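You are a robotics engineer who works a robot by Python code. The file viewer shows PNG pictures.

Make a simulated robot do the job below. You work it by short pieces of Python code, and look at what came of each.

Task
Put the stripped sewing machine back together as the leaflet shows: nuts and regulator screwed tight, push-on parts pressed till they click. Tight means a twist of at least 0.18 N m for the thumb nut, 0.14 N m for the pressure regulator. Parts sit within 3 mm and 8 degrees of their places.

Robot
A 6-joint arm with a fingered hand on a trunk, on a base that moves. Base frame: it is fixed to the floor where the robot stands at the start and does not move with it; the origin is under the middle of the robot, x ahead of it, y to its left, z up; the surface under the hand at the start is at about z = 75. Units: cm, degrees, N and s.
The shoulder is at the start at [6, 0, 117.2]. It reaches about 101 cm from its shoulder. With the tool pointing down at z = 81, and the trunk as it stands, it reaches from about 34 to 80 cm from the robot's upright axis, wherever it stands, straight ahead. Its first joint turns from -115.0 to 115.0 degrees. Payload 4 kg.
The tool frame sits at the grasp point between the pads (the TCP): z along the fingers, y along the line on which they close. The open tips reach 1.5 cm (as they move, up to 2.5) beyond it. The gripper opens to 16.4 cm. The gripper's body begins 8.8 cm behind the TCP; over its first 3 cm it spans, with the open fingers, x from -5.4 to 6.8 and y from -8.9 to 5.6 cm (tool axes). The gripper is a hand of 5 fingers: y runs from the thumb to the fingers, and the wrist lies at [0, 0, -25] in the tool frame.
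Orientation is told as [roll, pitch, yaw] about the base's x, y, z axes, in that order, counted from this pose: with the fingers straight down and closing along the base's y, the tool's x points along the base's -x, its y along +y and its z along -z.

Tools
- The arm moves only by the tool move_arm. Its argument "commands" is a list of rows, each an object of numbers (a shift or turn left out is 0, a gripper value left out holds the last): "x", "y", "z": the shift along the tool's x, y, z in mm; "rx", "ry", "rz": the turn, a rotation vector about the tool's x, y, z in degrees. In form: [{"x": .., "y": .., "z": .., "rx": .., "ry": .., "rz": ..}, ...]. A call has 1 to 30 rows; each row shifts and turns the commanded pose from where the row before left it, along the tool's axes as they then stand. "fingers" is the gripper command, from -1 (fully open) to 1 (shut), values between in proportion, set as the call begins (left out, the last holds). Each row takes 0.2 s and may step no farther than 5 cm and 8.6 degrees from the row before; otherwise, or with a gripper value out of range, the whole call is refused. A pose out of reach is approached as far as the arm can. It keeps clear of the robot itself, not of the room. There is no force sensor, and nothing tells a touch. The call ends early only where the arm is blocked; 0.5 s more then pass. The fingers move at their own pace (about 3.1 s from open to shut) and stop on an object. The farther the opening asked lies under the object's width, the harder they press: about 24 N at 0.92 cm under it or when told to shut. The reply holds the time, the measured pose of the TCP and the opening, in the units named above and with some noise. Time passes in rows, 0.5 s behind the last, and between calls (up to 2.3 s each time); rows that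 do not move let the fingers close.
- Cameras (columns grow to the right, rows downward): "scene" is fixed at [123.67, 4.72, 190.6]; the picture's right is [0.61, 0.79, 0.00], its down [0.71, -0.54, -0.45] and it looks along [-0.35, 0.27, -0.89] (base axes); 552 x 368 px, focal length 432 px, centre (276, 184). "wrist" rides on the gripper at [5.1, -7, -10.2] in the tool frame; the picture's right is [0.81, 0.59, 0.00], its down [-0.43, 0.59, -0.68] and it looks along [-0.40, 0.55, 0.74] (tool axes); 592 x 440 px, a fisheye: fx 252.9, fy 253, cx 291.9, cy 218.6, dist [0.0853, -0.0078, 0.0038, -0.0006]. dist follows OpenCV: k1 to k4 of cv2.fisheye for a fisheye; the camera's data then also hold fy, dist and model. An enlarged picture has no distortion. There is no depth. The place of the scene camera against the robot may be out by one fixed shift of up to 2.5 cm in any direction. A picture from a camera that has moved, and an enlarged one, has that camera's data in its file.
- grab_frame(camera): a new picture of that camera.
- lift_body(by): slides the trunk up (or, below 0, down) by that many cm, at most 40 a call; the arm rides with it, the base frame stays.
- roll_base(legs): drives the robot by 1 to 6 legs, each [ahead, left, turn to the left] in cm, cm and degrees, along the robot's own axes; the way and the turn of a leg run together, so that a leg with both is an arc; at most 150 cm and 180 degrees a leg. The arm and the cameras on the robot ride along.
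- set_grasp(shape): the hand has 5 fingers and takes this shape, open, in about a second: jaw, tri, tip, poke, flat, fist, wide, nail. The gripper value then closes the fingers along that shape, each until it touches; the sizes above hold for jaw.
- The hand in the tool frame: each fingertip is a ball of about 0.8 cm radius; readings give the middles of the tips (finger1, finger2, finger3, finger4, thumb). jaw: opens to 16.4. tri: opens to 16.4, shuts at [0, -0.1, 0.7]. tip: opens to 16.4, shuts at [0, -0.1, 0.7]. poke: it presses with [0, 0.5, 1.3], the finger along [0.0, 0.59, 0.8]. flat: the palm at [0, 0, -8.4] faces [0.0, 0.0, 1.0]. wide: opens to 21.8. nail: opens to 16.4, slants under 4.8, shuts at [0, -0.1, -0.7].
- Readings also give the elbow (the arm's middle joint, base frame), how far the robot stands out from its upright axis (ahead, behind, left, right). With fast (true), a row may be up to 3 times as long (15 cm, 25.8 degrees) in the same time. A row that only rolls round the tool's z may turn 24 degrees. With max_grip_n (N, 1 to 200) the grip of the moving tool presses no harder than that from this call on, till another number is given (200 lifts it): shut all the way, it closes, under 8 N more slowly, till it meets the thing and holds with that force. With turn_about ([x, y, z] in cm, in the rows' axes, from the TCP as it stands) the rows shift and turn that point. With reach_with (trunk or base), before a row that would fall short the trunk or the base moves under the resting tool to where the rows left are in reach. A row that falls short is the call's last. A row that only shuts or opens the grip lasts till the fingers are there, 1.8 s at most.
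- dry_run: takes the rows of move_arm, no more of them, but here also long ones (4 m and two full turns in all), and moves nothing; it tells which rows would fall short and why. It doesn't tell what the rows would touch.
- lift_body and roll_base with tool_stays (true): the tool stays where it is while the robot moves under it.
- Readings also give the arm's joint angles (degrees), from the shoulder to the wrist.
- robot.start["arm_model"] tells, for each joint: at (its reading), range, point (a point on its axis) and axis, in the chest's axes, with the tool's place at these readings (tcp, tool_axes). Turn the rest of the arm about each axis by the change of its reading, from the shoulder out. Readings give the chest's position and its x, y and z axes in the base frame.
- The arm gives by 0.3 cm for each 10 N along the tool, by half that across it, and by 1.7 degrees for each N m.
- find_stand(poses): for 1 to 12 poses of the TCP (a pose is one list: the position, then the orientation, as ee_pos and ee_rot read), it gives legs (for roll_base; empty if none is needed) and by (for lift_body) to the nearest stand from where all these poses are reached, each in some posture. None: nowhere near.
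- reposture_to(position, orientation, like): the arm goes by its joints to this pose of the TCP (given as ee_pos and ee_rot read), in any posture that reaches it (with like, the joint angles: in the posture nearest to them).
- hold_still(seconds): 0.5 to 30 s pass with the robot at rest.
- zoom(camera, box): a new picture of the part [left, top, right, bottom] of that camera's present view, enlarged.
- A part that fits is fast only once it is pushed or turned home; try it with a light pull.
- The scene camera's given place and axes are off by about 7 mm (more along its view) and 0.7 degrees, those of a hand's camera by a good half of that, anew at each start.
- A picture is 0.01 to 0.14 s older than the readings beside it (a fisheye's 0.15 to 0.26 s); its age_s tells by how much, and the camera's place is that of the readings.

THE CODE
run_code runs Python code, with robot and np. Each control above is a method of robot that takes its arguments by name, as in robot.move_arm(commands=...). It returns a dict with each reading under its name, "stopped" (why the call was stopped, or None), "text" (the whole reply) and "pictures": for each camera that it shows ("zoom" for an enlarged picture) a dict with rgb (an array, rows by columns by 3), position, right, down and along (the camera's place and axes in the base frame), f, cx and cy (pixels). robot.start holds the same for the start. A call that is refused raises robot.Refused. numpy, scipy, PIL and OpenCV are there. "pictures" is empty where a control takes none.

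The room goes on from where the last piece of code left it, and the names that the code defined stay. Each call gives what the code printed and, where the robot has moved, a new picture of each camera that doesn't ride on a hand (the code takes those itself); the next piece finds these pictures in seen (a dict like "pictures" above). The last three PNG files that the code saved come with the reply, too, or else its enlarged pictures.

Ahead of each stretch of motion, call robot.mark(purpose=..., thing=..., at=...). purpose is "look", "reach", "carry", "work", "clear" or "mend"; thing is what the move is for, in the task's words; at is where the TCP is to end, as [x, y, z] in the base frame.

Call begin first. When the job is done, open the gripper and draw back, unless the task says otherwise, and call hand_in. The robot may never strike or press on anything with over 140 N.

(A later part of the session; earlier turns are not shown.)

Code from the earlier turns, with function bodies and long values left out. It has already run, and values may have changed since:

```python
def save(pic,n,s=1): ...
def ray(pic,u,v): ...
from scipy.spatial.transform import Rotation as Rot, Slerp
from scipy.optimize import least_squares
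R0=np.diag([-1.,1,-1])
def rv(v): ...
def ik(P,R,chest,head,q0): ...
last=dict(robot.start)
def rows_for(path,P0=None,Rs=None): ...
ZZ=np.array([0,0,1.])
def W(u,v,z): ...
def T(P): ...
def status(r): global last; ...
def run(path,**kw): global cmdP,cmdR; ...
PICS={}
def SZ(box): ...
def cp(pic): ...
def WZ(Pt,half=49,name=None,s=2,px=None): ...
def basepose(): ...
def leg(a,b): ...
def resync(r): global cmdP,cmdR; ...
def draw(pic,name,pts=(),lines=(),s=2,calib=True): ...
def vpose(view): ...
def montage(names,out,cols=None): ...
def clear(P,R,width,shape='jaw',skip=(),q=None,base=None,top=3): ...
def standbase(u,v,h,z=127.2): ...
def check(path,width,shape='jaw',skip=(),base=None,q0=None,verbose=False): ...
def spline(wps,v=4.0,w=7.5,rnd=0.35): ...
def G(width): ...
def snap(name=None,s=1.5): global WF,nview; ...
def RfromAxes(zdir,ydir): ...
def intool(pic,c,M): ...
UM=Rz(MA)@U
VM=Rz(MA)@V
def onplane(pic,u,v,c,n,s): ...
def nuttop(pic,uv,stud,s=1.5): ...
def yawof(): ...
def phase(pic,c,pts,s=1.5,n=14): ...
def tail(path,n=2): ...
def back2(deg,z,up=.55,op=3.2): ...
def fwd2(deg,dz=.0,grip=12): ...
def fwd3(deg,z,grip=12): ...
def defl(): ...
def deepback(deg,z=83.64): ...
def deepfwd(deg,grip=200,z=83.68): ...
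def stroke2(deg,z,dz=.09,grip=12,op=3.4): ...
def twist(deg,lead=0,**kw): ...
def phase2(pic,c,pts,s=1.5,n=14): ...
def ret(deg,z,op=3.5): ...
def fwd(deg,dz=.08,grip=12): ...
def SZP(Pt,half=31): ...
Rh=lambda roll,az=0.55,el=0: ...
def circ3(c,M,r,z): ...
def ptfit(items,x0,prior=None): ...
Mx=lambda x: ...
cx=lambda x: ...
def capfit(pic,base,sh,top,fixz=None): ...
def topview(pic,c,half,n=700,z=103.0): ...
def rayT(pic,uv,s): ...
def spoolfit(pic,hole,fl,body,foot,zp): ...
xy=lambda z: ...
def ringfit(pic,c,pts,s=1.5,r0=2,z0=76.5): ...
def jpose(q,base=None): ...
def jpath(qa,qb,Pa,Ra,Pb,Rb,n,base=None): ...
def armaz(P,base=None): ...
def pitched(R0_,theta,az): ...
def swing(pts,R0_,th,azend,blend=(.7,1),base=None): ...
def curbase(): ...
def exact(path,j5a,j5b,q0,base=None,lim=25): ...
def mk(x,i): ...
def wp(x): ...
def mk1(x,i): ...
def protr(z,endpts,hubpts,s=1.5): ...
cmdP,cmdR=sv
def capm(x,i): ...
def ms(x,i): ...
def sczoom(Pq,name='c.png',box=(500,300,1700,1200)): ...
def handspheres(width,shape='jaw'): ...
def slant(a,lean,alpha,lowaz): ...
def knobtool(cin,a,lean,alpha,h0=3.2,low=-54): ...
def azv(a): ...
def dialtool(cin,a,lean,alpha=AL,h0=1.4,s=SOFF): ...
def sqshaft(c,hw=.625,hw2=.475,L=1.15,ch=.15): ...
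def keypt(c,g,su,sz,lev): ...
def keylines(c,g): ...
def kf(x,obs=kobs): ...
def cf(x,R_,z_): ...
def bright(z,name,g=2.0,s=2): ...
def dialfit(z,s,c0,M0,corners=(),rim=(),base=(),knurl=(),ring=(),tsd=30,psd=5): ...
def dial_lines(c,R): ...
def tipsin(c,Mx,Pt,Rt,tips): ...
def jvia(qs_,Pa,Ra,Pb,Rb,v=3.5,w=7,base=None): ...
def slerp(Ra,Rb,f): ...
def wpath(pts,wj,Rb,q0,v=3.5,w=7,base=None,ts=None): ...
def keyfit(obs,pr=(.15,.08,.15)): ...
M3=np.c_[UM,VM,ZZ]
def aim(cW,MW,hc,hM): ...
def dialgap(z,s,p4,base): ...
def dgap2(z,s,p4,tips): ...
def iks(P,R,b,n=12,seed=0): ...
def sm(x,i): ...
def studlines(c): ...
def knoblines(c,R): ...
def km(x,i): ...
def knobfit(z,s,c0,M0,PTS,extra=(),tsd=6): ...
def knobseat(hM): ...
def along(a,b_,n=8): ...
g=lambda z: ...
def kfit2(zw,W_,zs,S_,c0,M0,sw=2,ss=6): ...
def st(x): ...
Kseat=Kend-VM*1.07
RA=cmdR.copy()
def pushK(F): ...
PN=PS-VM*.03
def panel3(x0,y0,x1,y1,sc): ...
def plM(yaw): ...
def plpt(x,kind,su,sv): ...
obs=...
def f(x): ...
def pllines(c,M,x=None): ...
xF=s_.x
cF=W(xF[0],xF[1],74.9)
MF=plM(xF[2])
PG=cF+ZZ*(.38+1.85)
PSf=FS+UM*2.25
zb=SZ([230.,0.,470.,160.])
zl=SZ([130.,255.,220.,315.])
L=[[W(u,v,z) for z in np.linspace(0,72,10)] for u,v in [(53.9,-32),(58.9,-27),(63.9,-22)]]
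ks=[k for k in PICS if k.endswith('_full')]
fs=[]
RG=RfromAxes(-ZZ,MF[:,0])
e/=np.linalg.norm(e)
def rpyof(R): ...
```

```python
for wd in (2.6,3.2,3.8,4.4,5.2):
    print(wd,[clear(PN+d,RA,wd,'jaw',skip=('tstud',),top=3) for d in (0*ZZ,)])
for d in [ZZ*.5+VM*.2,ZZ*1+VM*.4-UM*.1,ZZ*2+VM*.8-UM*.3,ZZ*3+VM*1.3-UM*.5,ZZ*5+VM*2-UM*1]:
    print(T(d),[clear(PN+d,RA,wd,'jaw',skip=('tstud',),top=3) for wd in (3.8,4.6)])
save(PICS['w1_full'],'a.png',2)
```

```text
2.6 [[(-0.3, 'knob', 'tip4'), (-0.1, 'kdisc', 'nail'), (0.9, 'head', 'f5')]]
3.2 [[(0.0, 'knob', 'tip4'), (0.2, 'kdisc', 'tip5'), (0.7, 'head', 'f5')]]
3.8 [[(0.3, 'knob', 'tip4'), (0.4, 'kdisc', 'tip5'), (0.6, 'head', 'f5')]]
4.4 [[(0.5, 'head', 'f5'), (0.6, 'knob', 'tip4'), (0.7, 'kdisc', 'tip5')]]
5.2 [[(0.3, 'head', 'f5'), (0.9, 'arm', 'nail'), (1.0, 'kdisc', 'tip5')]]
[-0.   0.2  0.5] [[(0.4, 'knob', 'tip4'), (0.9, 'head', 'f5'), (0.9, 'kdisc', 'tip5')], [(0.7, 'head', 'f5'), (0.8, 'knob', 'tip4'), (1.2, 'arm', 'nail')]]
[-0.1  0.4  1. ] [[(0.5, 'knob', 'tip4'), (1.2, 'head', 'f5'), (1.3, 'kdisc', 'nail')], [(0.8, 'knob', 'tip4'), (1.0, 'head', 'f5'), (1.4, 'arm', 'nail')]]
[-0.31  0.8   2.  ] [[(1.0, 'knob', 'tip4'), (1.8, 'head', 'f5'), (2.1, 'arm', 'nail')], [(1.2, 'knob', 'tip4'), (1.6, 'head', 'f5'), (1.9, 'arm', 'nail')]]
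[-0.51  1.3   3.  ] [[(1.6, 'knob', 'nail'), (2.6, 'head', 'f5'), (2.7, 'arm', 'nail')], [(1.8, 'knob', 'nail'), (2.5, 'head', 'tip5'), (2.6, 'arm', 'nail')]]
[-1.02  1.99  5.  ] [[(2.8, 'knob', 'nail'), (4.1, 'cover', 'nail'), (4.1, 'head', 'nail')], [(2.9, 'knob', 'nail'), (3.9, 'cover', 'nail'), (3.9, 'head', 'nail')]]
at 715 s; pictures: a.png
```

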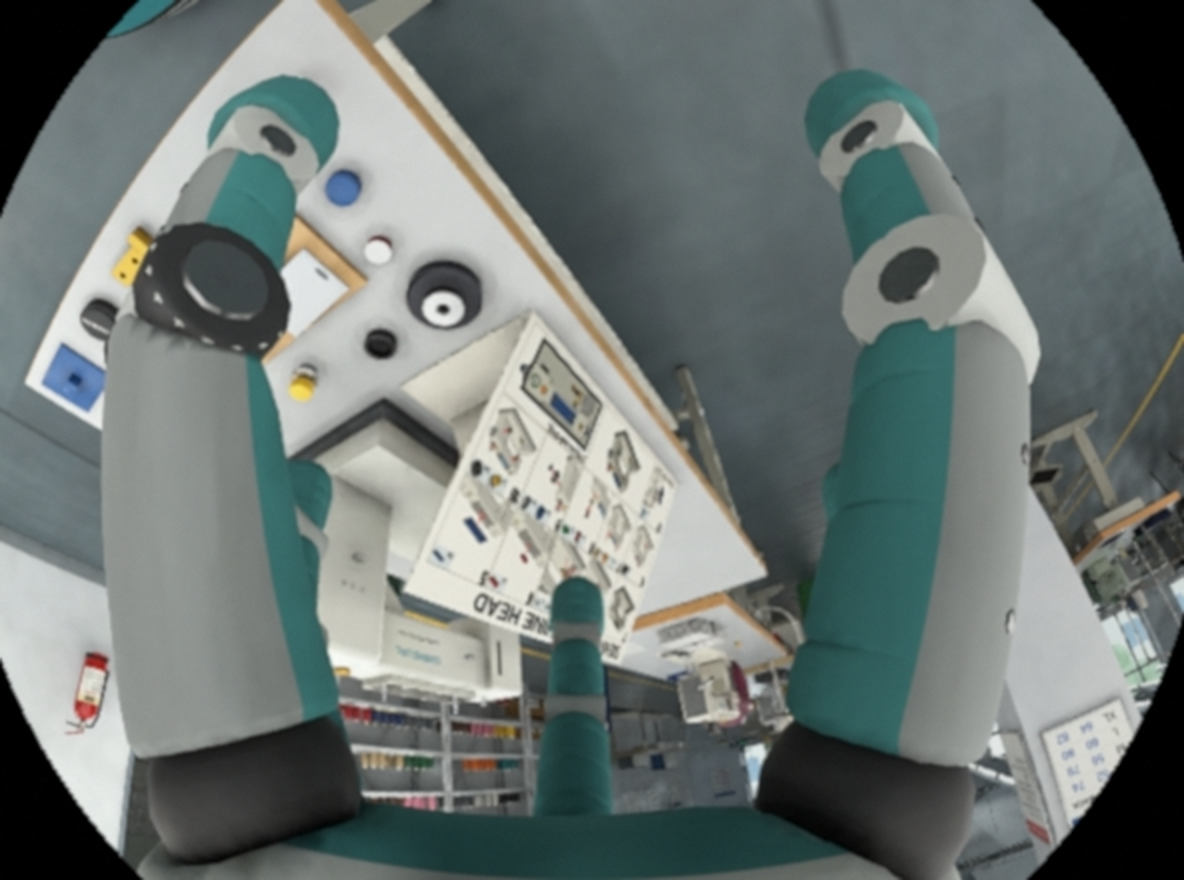

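```python
ds=[0*ZZ,0*ZZ,ZZ*.3+VM*.15,ZZ*1.1+VM*.5-UM*.1,ZZ*2.6+VM*1.1-UM*.4,ZZ*4.5+VM*1.7-UM*1.0,ZZ*6+VM*2.1-UM*1.7,ZZ*6.6+VM*2.25-UM*2.1,ZZ*6.7+VM*2.3-UM*2.2]
path=[(PN+d,RA) for d in ds]
check(path[2:],4.2,'jaw',skip=('tstud',))
robot.mark(purpose='clear',thing='tension knob',at=[float(x) for x in path[-1][0]])
run(path,fingers=G(4.3),max_grip_n=200)
snap('a.png')
zk14=WZ(Kseat+VM*1.8,half=40); save(zk14,'c.png',2)
```

```text
ikerr 0.00 q end [ -49.    5.    0.  116.  -67.   40. -119.] j6 [37. 40.] maxstep 3.0 [(0.5, 'knob', 'tip4'), (0.7, 'head', 'f5'), (0.8, 'kdisc', 'tip5'), (1.3, 'arm', 'nail')]
t 717.3 stop None T [117.48   1.39 105.85] err(uvz) [ 0.14  0.02 -0.21] rot [-46.2, 27.5, 45.9] rerr [ 0.    0.29 -0.13] w 4.25 q [-48.6, 5.3, 0.0, 116.2, -67.1, 40.1, -119.6]
at 717 s; pictures: scene, a.png, c.png
```

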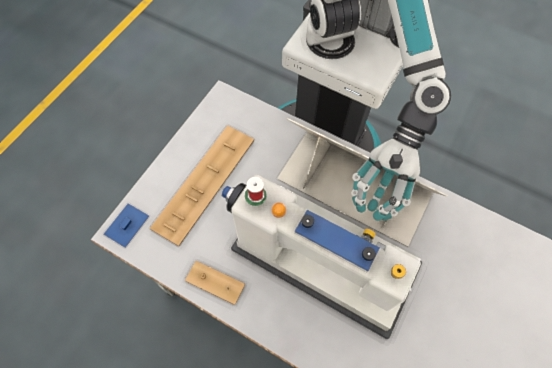

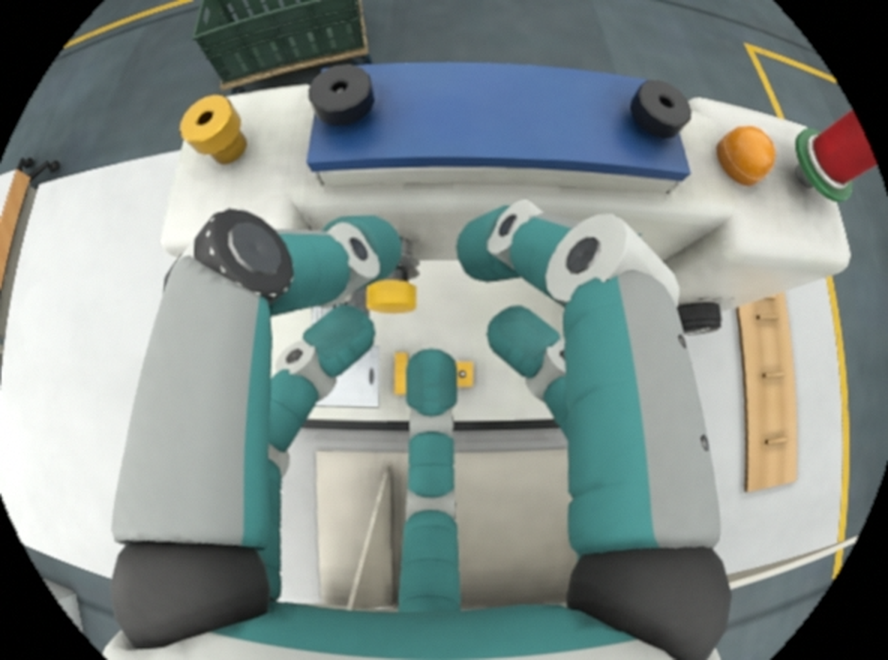

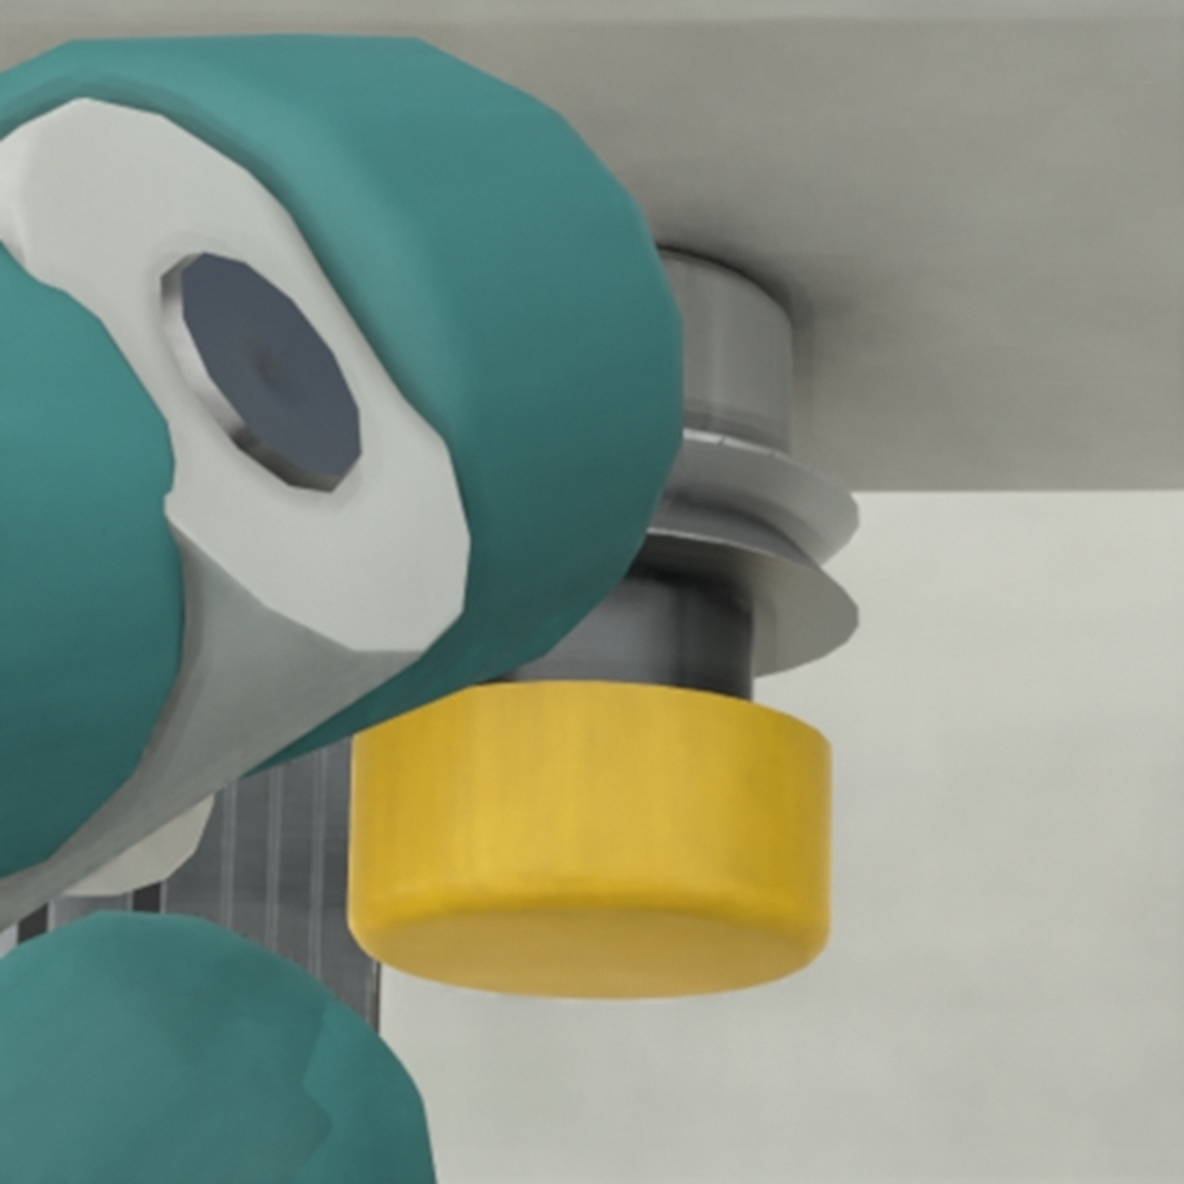

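```python
bp=basepose(); tgt=(88.0,50.9,bp[2]); shift=W(tgt[0]-bp[0],tgt[1]-bp[1],0)
Ph=PG+ZZ*5-shift
qh,er=ik(Ph,RG,*curbase(),np.array([19,70,0,35,0,70,-109.])); print(np.round(qh),er,T(Ph))
pts=[W(108,3,109.5),W(92,2.5,109),W(73,-4,100),W(60,-15.5,88.5),Ph]
q0=np.array(last['joint angles'])
wj=[[-55,42,-121],[-36,47,-119],[-14,60,-114],[-3,72,qh[6]-1],qh[4:]]
path,qs=wpath(pts,wj,RG,q0,v=4.2,w=7.5)
print(len(path)); 
for (P,R),q in list(zip(path,qs))[::2]: print(T(P),np.round(q),np.round(T(R[:,2]),2),clear(P,R,5.4,'jaw',q=q,base=curbase(),top=2))
print(robot.dry_run(commands=rows_for(tail(path)))['text'])
```

```text
[  22.   69.    0.   35.   -0.   76. -112.] 8.803836921820006e-12 [ 56.37 -19.42  82.13]
23
[115.52   1.76 106.86] [ -47.    3.    0.  117.  -65.   40. -120.] [-0.   -0.78 -0.62] [(5.2, 'cover', 'nail'), (5.4, 'leaf', 'f3')]
[108.06   2.99 109.49] [ -42.   -6.    0.  122.  -55.   42. -121.] [-0.06 -0.74 -0.66] [(6.9, 'leaf', 'f3'), (7.8, 'cover', 'nail')]
[101.24   3.27 110.21] [ -34.  -11.    0.  124.  -47.   44. -120.] [-0.13 -0.69 -0.71] [(8.2, 'leaf', 'f3'), (8.3, 'cover', 'nail')]
[ 95.06   2.88 109.65] [ -26.  -12.    0.  123.  -39.   46. -120.] [-0.2  -0.61 -0.77] [(5.9, 'spool', 'f5'), (7.1, 'pillar', 'nail')]
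[ 89.3    2.05 108.22] [ -18.   -9.    0.  121.  -33.   48. -118.] [-0.26 -0.5  -0.83] [(5.2, 'pillar', 'nail'), (5.3, 'spool', 'f4')]
[ 84.18   0.87 106.24] [ -10.   -4.    0.  116.  -27.   51. -117.] [-0.28 -0.38 -0.88] [(5.5, 'pillar', 'f4'), (5.5, 'spool', 'f4')]
[ 79.26  -0.8  103.77] [  -2.    3.    0.  110.  -21.   55. -115.] [-0.28 -0.24 -0.93] [(5.9, 'pillar', 'f3'), (6.6, 'wheel', 'f3')]
[ 73.84  -3.48 100.54] [   6.   14.    0.  100.  -15.   59. -114.] [-0.23 -0.11 -0.97] [(6.4, 'wcap', 'f3'), (7.3, 'hub', 'f3')]
[68.08 -7.63 96.64] [  13.   27.    0.   86.  -10.   64. -114.] [-0.16 -0.01 -0.99] [(10.0, 'wcap', 'f3'), (10.6, 'shaft', 'f3')]
[ 63.08 -12.28  92.29] [  17.   42.    0.   70.   -6.   69. -114.] [-0.08  0.02 -1.  ] [(14.4, 'p_rack', 'nail'), (15.3, 'table', 'nail')]
[ 58.95 -16.62  86.86] [  21.   57.    0.   51.   -2.   73. -113.] [-0.03  0.03 -1.  ] [(8.8, 'p_faceH', 'nail'), (9.6, 'p_face', 'nail')]
[ 56.37 -19.42  82.13] [  22.   69.    0.   35.   -0.   76. -112.] [ 0.  0. -1.] [(3.8, 'p_faceH', 'nail'), (5.0, 'p_face', 'nail')]
every row is in reach
fingertips at the last pose, as now bent (base frame): [[57.7, 5.0, 81.4], [61.1, 5.3, 81.5], [62.3, 2.1, 81.4], [59.8, -0.1, 81.4], [56.9, 1.7, 81.5]]
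at 717 s; pictures: scene
```

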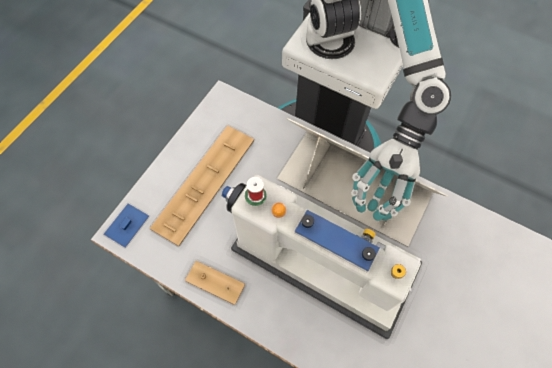

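```python
robot.mark(purpose='reach',thing='face plate',at=[float(x) for x in PG])
run(tail(path),fingers=G(5.4))
l=leg(basepose(),tgt); print(l)
r=robot.roll_base(legs=[l]); resync(r); status(r); print(basepose(),last['chest position'])
snap('a.png')
zp1=WZ(cF+ZZ*1,half=75); draw(zp1,'b.png',lines=pllines(cF,MF),s=2)
```

```text
t 723.0 stop None T [ 56.44 -19.31  82.19] err(uvz) [0.07 0.11 0.06] rot [0.2, 0.1, -67.8] rerr [ 0.17 -0.15 -0.03] w 5.43 q [22.5, 67.5, 0.0, 37.7, 0.1, 74.7, -112.5]
[4.884705816041971, 3.631885802661741, 0.0]
t 726.5 stop stopped in leg 1: the robot was blocked (the scanner: something stands in the base's way); the commanded pose is now the measured one T [ 59.3  -23.09  82.06] err(uvz) [0. 0. 0.] rot [0.2, 0.1, -67.8] rerr [0. 0. 0.] w 5.43 q [22.5, 67.6, 0.0, 37.7, 0.1, 74.7, -112.4]
[ 86.65  52.13 -89.6 ] [61.57, 80.02, 104.49]
at 727 s; pictures: scene, a.png, b.png
```

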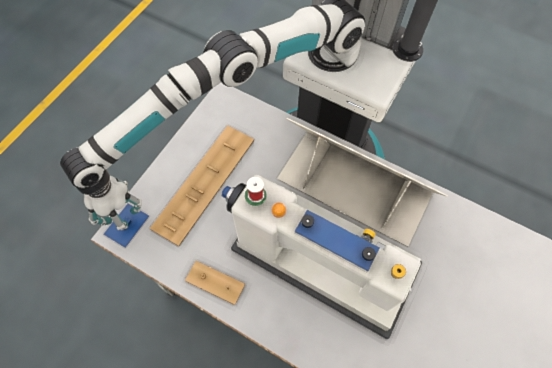

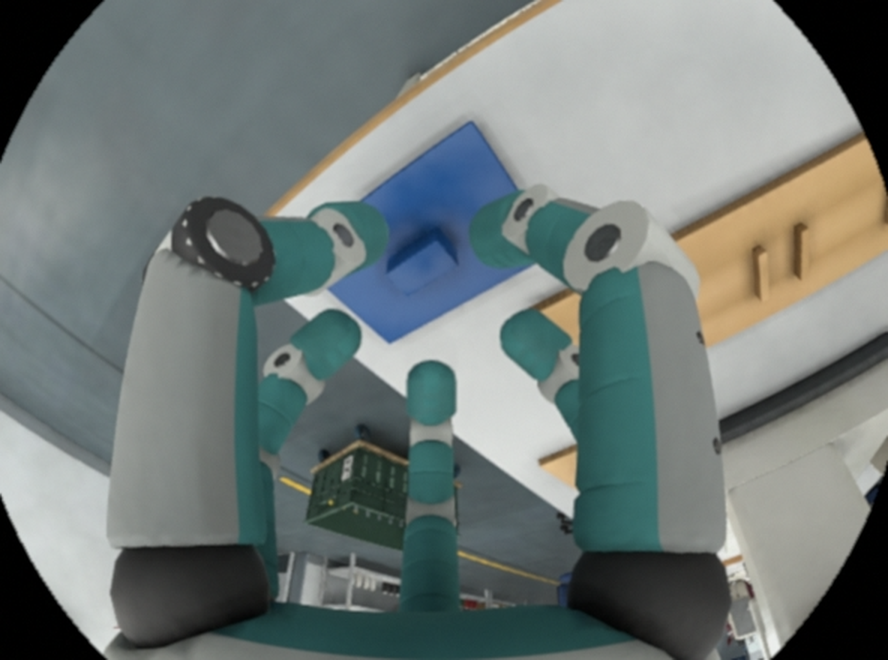

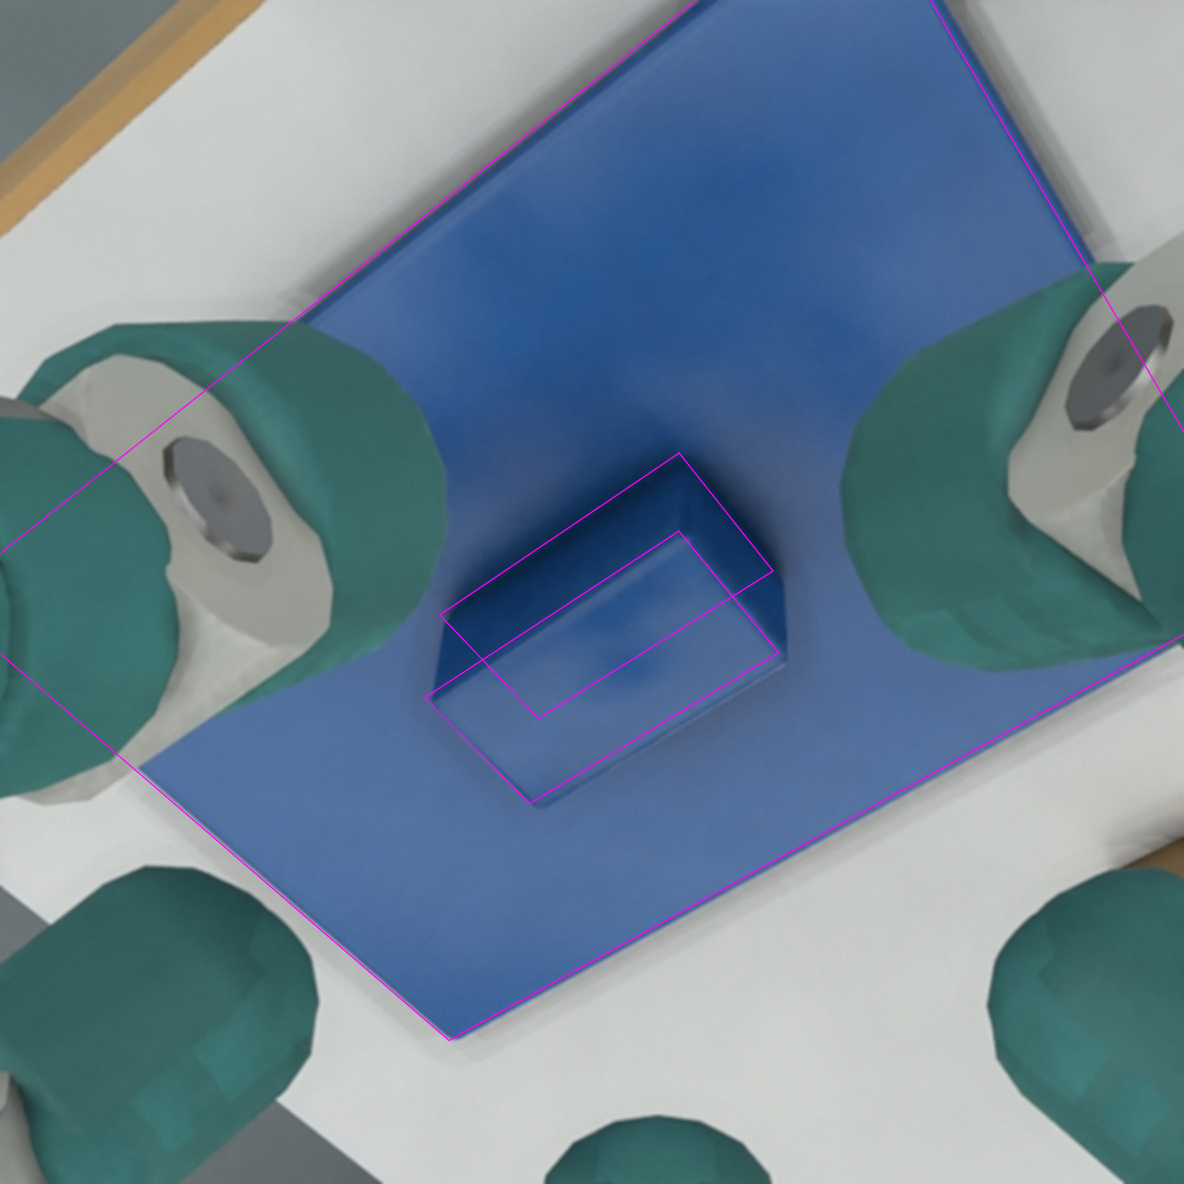

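```python
zc={}
names=[('p',-1,1),('p',1,-1),('t',-1,-1),('t',1,1)]
for i,n in enumerate(names):
    X=plpt(xF,*n); zc[n]=WZ(X,half=14); draw(zc[n],'t%d.png'%i,pts=[X],s=1.2)
montage(['t%d.png'%i for i in range(4)],'a.png',2)
for wd in (1.9,2.5,3.2,4.2,5.4):
    Sp,lab=handspheres(wd,'jaw'); lab=np.array(lab); print(wd,(Sp[:,2]+Sp[:,3]).max().round(2),np.round(Sp[lab=='tip5'],2),np.round(Sp[lab=='nail'][-1],2))
print(last['fingertips'])
```

```text
1.9 1.77 [[-0.   -1.75  0.7   0.8 ]] [-0.   -1.47  1.64  0.13]
2.5 1.78 [[-0.   -2.05  0.7   0.8 ]] [-0.   -1.82  1.65  0.13]
3.2 1.79 [[-0.  -2.4  0.7  0.8]] [-0.   -2.23  1.66  0.13]
4.2 1.81 [[-0.  -2.9  0.7  0.8]] [-0.   -2.81  1.68  0.13]
5.4 1.83 [[-0.  -3.5  0.7  0.8]] [-0.   -3.5   1.7   0.13]
[[3.34, -1.09, 0.75], [1.95, 2.85, 0.65], [-2.07, 2.94, 0.63], [-3.23, -1.15, 0.67], [0.04, -3.55, 0.67]]
at 727 s; pictures: a.png
```

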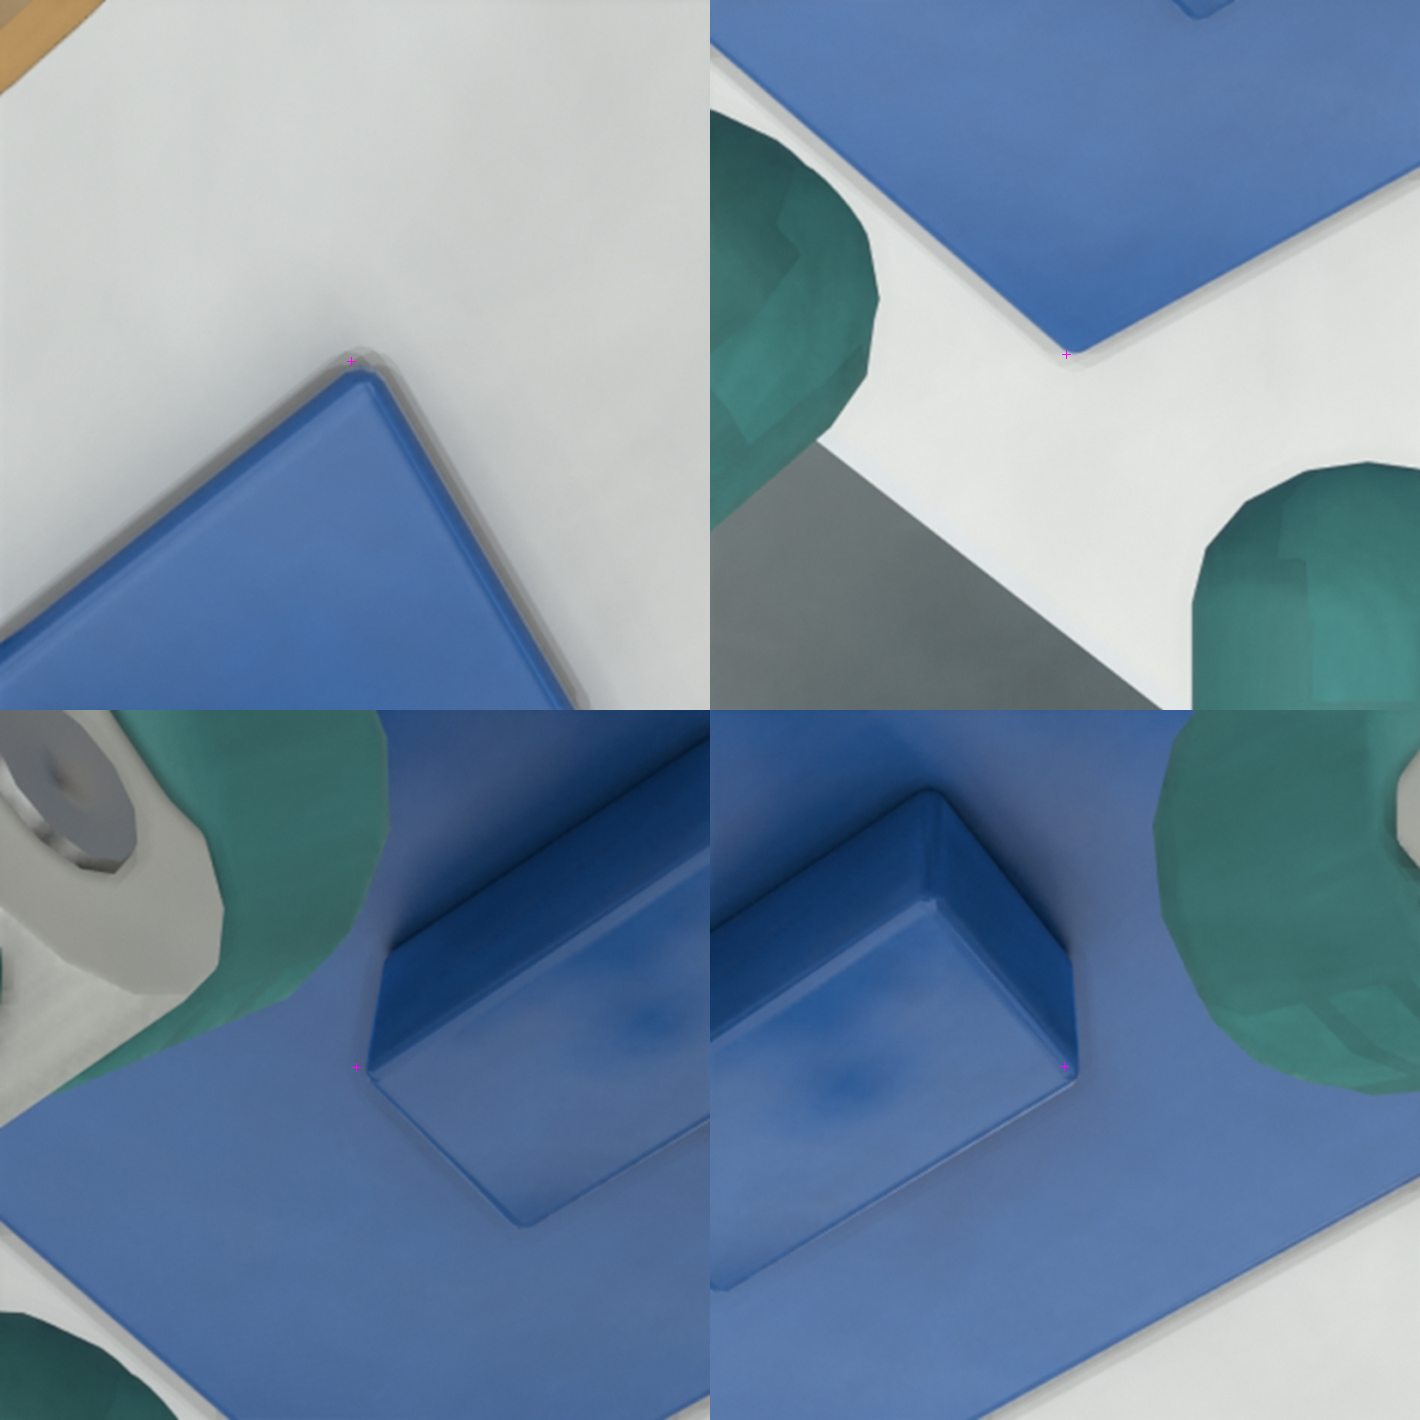

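```python
new=[(zc[names[0]],1.2,[('p',-1,1,367,379)]),(zc[names[1]],1.2,[('p',1,-1,364,357)]),(zc[names[2]],1.2,[('t',-1,-1,366,365),('t',1,-1,524,520),('b',-1,-1,387,240)]),(zc[names[3]],1.2,[('t',1,1,371,370),('t',-1,1,220,183),('b',-1,1,221,73),('b',1,1,362,245)])]
def f2(x):
    r=[]
    for k,(pic,s,L) in enumerate(obs+new):
        for kind,su,sv,a,b in L:
            X=plpt(x,kind,su,sv)+(M3@np.r_[x[9+2*k:11+2*k],0] if k<3 else ZZ*x[15])
            o,d=ray(cp(pic),a/s,b/s); r.append(np.cross(X-o,d)/(.04 if k<3 else .015))
    return np.r_[np.concatenate(r),x[9:15]/.15,x[15]/.1,(x[5]-.38)/.05]
s_=least_squares(f2,np.r_[xF,0]); print(np.round(s_.x,3)); print(np.round(np.linalg.norm(f2(s_.x)[:-8].reshape(-1,3),axis=1)[-9:]*.015,3)); print(np.sqrt(np.diag(np.linalg.inv(s_.jac.T@s_.jac))).round(2))
xF=s_.x; cF=W(xF[0],xF[1],74.9+xF[15]); MF=plM(xF[2])
Pt,Rt=vpose(WF['view']); print(T(Pt),T(cmdP),np.degrees(Rot.from_matrix(Rt@cmdR.T).as_rotvec()))
RG=RfromAxes(-ZZ,MF[:,0])
PGt=cF+ZZ*(xF[5]+1.79)+MF[:,0]*.2
PGc=PGt+(cmdP-Pt); RGc=RG@Rt.T@cmdR
print(T(PGt),T(PGc),np.degrees(Rot.from_matrix(RGc@cmdR.T).as_rotvec()))
path=tail(spline([(PGc+ZZ*2.2,RGc),(PGc+ZZ*.15,RGc)],v=1.2,rnd=.5))
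print([T(p) for p,_ in path]); check(path,5.4,'jaw'); print(robot.dry_run(commands=rows_for(path))['text'])
```

```text
[ 60.13 -24.24   0.6    7.69  10.88   0.39   1.62   3.01   1.87  -0.1    0.    -0.04  -0.01  -0.08  -0.06  -0.01]
[0.01 0.01 0.01 0.01 0.01 0.02 0.02 0.01 0.02]
[0.02 0.02 0.09 0.03 0.03 0.04 0.01 0.01 0.03 0.04 0.02 0.03 0.05 0.06 0.02 0.04]
[ 59.29 -23.07  82.05] [ 59.3  -23.09  82.06] [-0.1  -0.07 -0.08]
[ 60.33 -24.24  77.07] [ 60.34 -24.26  77.08] [-0.07  0.21  0.08]
[array([ 59.47, -23.28,  81.61]), array([ 59.81, -23.66,  80.71]), array([ 60.12, -24.01,  79.78]), array([ 60.31, -24.23,  78.79]), array([ 60.34, -24.26,  77.75]), array([ 60.34, -24.26,  77.3 ]), array([ 60.34, -24.26,  77.24]), array([ 60.34, -24.26,  77.23])]
ikerr 0.00 q end [  21.   75.    0.   32.   -0.   73. -111.] j6 [73. 75.] maxstep 2.0 [(0.1, 'p_face', 'nail'), (0.5, 'table', 'nail'), (1.0, 'p_faceH', 'tip4'), (2.7, 'p_rack', 'f2')]
every row is in reach
fingertips at the last pose, as now bent (base frame): [[62.7, 2.3, 76.6], [66.8, 2.6, 76.7], [68.4, -1.2, 76.6], [65.2, -3.8, 76.6], [61.7, -1.6, 76.7]]
at 727 s; pictures: scene
```

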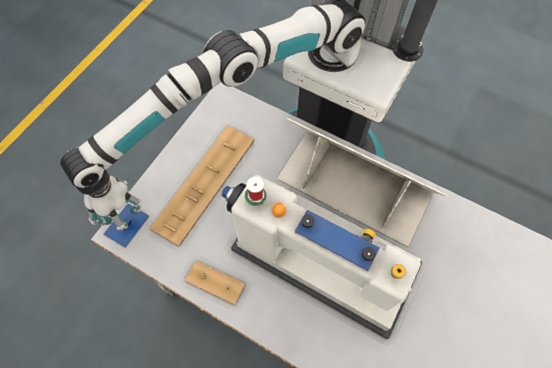

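```python
robot.mark(purpose='reach',thing='face plate',at=[float(x) for x in PGc])
run(path,fingers=G(4.7))
snap('a.png')
zc={}
names=[('p',-1,1),('p',1,-1),('p',-1,-1),('t',-1,1)]
for i,n in enumerate(names):
    X=plpt(xF,*n); zc[n]=WZ(X,half=14 if i<3 else 40); draw(zc[n],'t%d.png'%i,pts=[X],s=1.2)
montage(['t%d.png'%i for i in range(4)],'b.png',2)
```

```text
t 728.2 stop None T [ 60.38 -24.24  77.28] err(uvz) [0.04 0.02 0.05] rot [0.2, 0.1, -67.8] rerr [ 0.07 -0.21 -0.08] w 4.64 q [21.4, 74.0, 0.0, 32.6, 0.1, 73.4, -111.4]
at 728 s; pictures: scene, a.png, b.png
```

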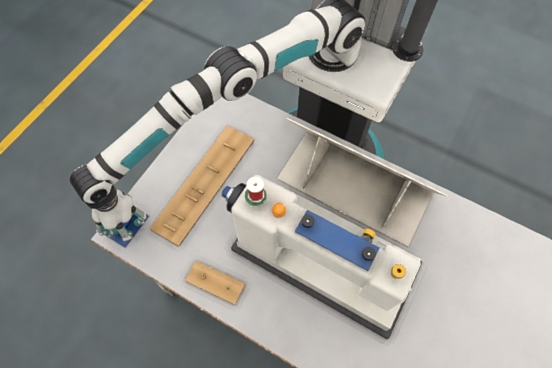

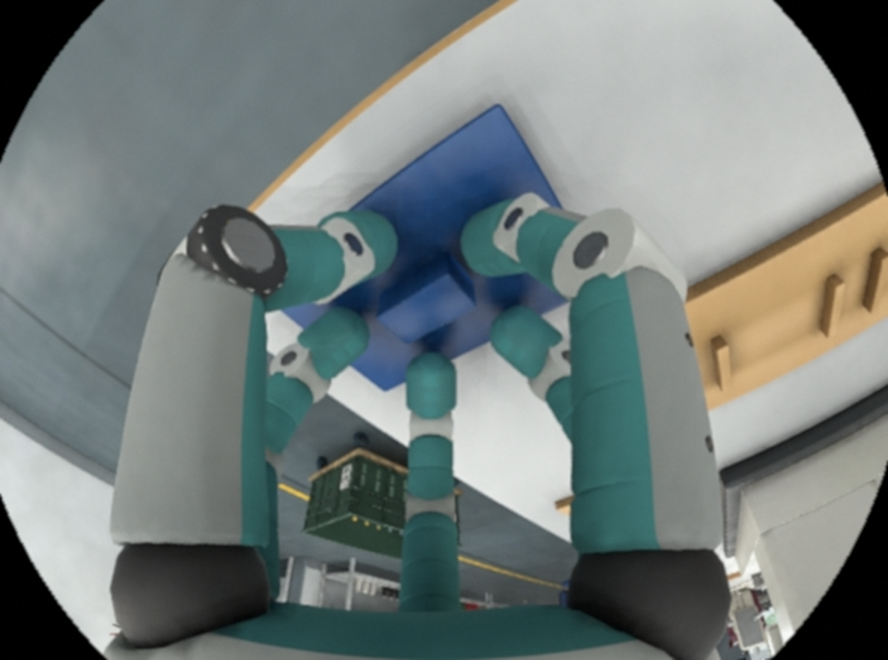

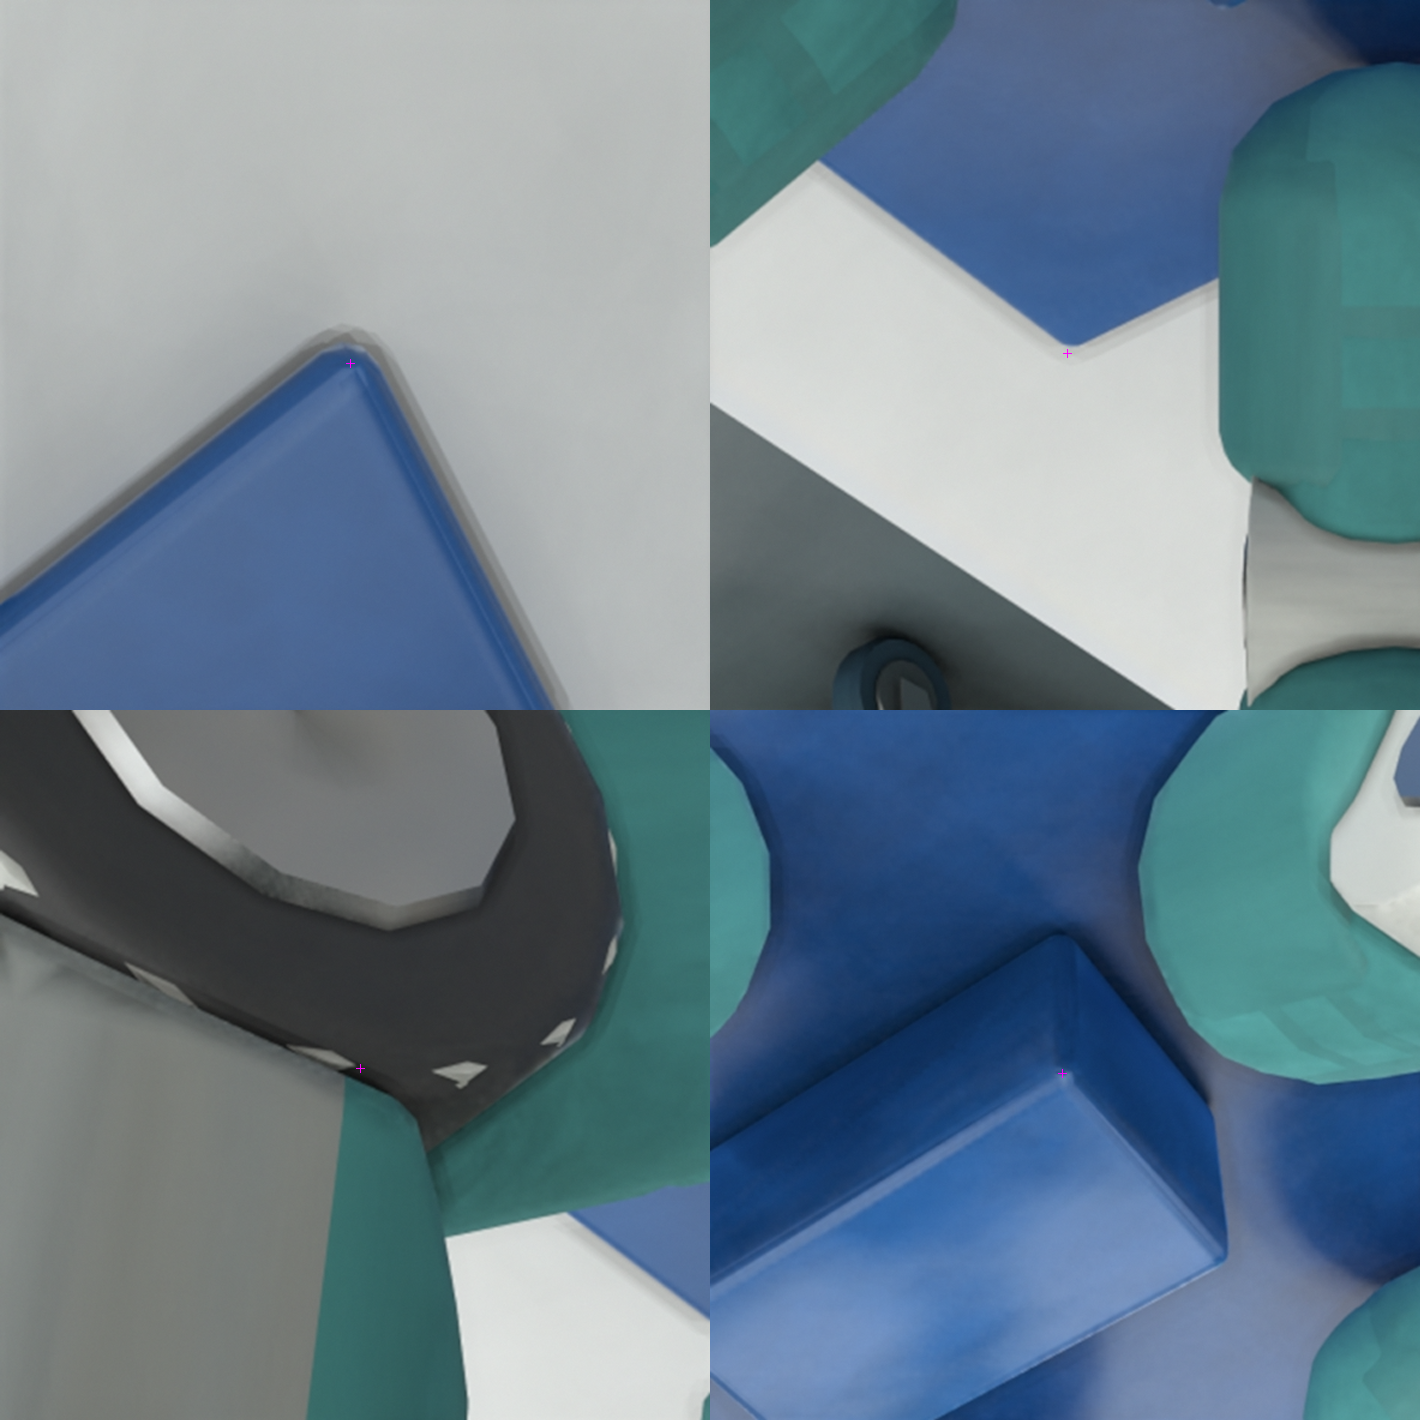

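```python
def plloc(kind,su,sv):
    x=xF
    if kind=='p': return np.array([su*x[3]/2,sv*x[4]/2,x[5]])
    if kind=='q': return np.array([su*x[3]/2,sv*x[4]/2,0])
    if kind=='t': return np.array([su*x[6]/2,sv*x[7]/2,x[8]])
    if kind=='b': return np.array([su*x[6]/2,sv*x[7]/2,x[5]])
def plfit(items,c0,M0,srot=10,lines=()):
    def pose(x): return c0+x[:3],rv(x[3:])@M0
    def f(x):
        c,M=pose(x); r=[]
        for pic,s,L in items:
            for kind,su,sv,a,b in L:
                o,d=ray(cp(pic),a/s,b/s); r.append(np.cross(c+M@plloc(kind,su,sv)-o,d)/.015)
        for pic,s,A,B,uvs in lines:
            A_w,B_w=c+M@plloc(*A),c+M@plloc(*B)
            for a,b in uvs:
                o,d=ray(cp(pic),a/s,b/s); n=np.cross(d,B_w-A_w); r.append([(A_w-o)@n/np.linalg.norm(n)/.015])
        return np.r_[np.concatenate(r),x[3:]/srot]
    s_=least_squares(f,np.zeros(6)); print('rms',np.sqrt(np.mean(s_.fun**2)).round(2),'d',T(s_.x[:3]),s_.x[3:],'sd',np.sqrt(np.diag(np.linalg.inv(s_.jac.T@s_.jac))).round(2)); return pose(s_.x)
c_,M_=plfit([(zc[names[0]],1.2,[('p',-1,1,352,366)]),(zc[names[1]],1.2,[('p',1,-1,362,349)]),(zc[names[3]],1.2,[('t',-1,1,356,360),('t',1,1,519,551),('b',-1,1,352,218)])],cF,MF,srot=.2)
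h_,hM_=intool(WF,c_,M_); print('in tool',h_,'plate top at',h_[2]-xF[5])
dz=(h_[2]-xF[5])-1.77; print(dz)
dz=float(np.clip(dz,0,.3)); Pn=cmdP+cmdR@np.array([h_[0],h_[1]+.2,dz])
run([(cmdP+(Pn-cmdP)*.7,cmdR),(Pn,cmdR)]+[(Pn,cmdR)]*5,fingers=G(.9),max_grip_n=12); defl()
snap('a.png')
```

```text
rms 0.27 d [ 0.03  0.01 -0.04] [0.03 0.02 0.04] sd [0.02 0.01 0.03 0.17 0.16 0.09]
in tool [-0.02 -0.22  2.38] plate top at 1.9923918965139444
0.22239189651394442
t 729.8 stop None T [ 60.3  -24.38  77.17] err(uvz) [-0.02 -0.09  0.16] rot [0.1, 0.1, -67.8] rerr [ 0.03 -0.12 -0.08] w 1.88 q [21.3, 74.5, 0.0, 32.0, 0.0, 73.5, -111.3]
defl [  5.9   3.3 -10.   -2.9  -1. ] r [2.1  1.43 1.39 2.23 1.64] z [0.77 0.53 0.59 0.66 0.6 ] roll 0.08
at 730 s; pictures: scene, a.png
```

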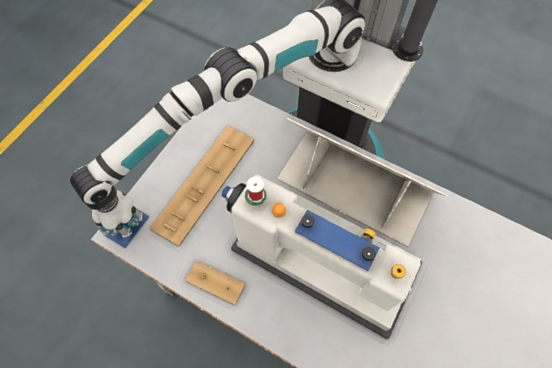

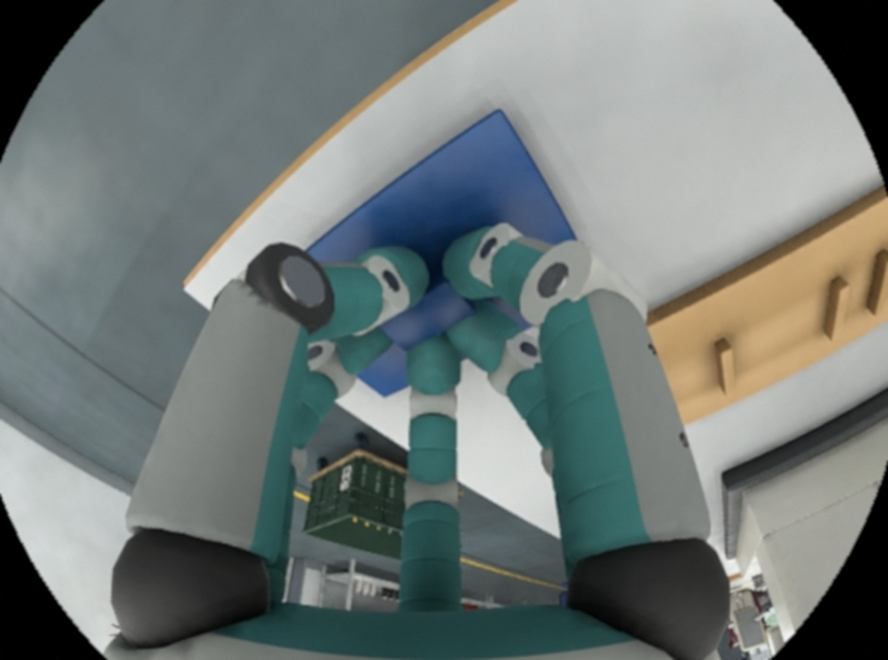

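```python
RSf=RfromAxes(-UM,VM)
for ub,vb in [(178,64.5),(182,65.3),(186,65.5),(190,65.5),(194,65.3),(200,64)]:
    o=[]
    for P in (PSf-UM*1.5,PSf+UM*3,PSf+UM*7,PSf+UM*7+ZZ*26):
        q,er=ik(P,RSf,*standbase(ub,vb,-89.6,104.45),np.array([20,60,0,60,-105,70,-135.])); o.append((np.round(q[[0,1,3,4,5,6]]).astype(int).tolist(),round(float(er),2)))
    print(ub,vb,o)
# floor beyond the table in a stored wrist picture
p=PICS['w205_full']; print(T(p['position']))
L=[[W(u,v,0) for u in np.linspace(87,230,30)] for v in (34,97)]+[[W(190+32*np.cos(t),65.5+32*np.sin(t),0) for t in np.linspace(0,2*np.pi,40)]]
draw(p,'a.png',lines=L,s=2.2)
draw(PICS['w2_full'],'b.png',lines=L,s=2.2)
```

```text
178 64.5 [([18, 65, 59, -100, 76, -144], 0.0), ([14, 63, 63, -99, 79, -143], 0.0), ([11, 61, 67, -97, 81, -141], 0.2), ([11, 43, 60, -93, 80, -166], 0.0)]
182 65.3 [([20, 70, 50, -101, 72, -148], 0.0), ([17, 67, 57, -100, 76, -146], 0.0), ([14, 65, 61, -98, 79, -144], 0.0), ([14, 47, 54, -93, 76, -169], 0.0)]
186 65.5 [([23, 74, 42, -101, 69, -152], 0.0), ([20, 70, 51, -101, 73, -148], 0.0), ([17, 67, 56, -100, 76, -146], 0.0), ([17, 50, 49, -93, 73, -171], 0.0)]
190 65.5 [([26, 80, 30, -100, 66, -157], 0.0), ([23, 73, 43, -101, 70, -151], 0.0), ([20, 70, 51, -101, 73, -148], 0.0), ([20, 53, 44, -93, 70, -172], 0.29)]
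194 65.3 [([29, 90, 12, -97, 61, -166], 0.44), ([26, 78, 34, -101, 66, -155], 0.0), ([23, 73, 45, -101, 70, -151], 0.0), ([23, 55, 41, -94, 66, -172], 0.8)]
200 64 [([34, 90, 12, -98, 53, -166], 1.8), ([30, 90, 12, -97, 60, -166], 0.14), ([28, 77, 36, -102, 65, -154], 0.0), ([28, 57, 37, -95, 60, -172], 1.37)]
[ 61.13  23.05 128.73]
at 730 s; pictures: a.png, b.png
```

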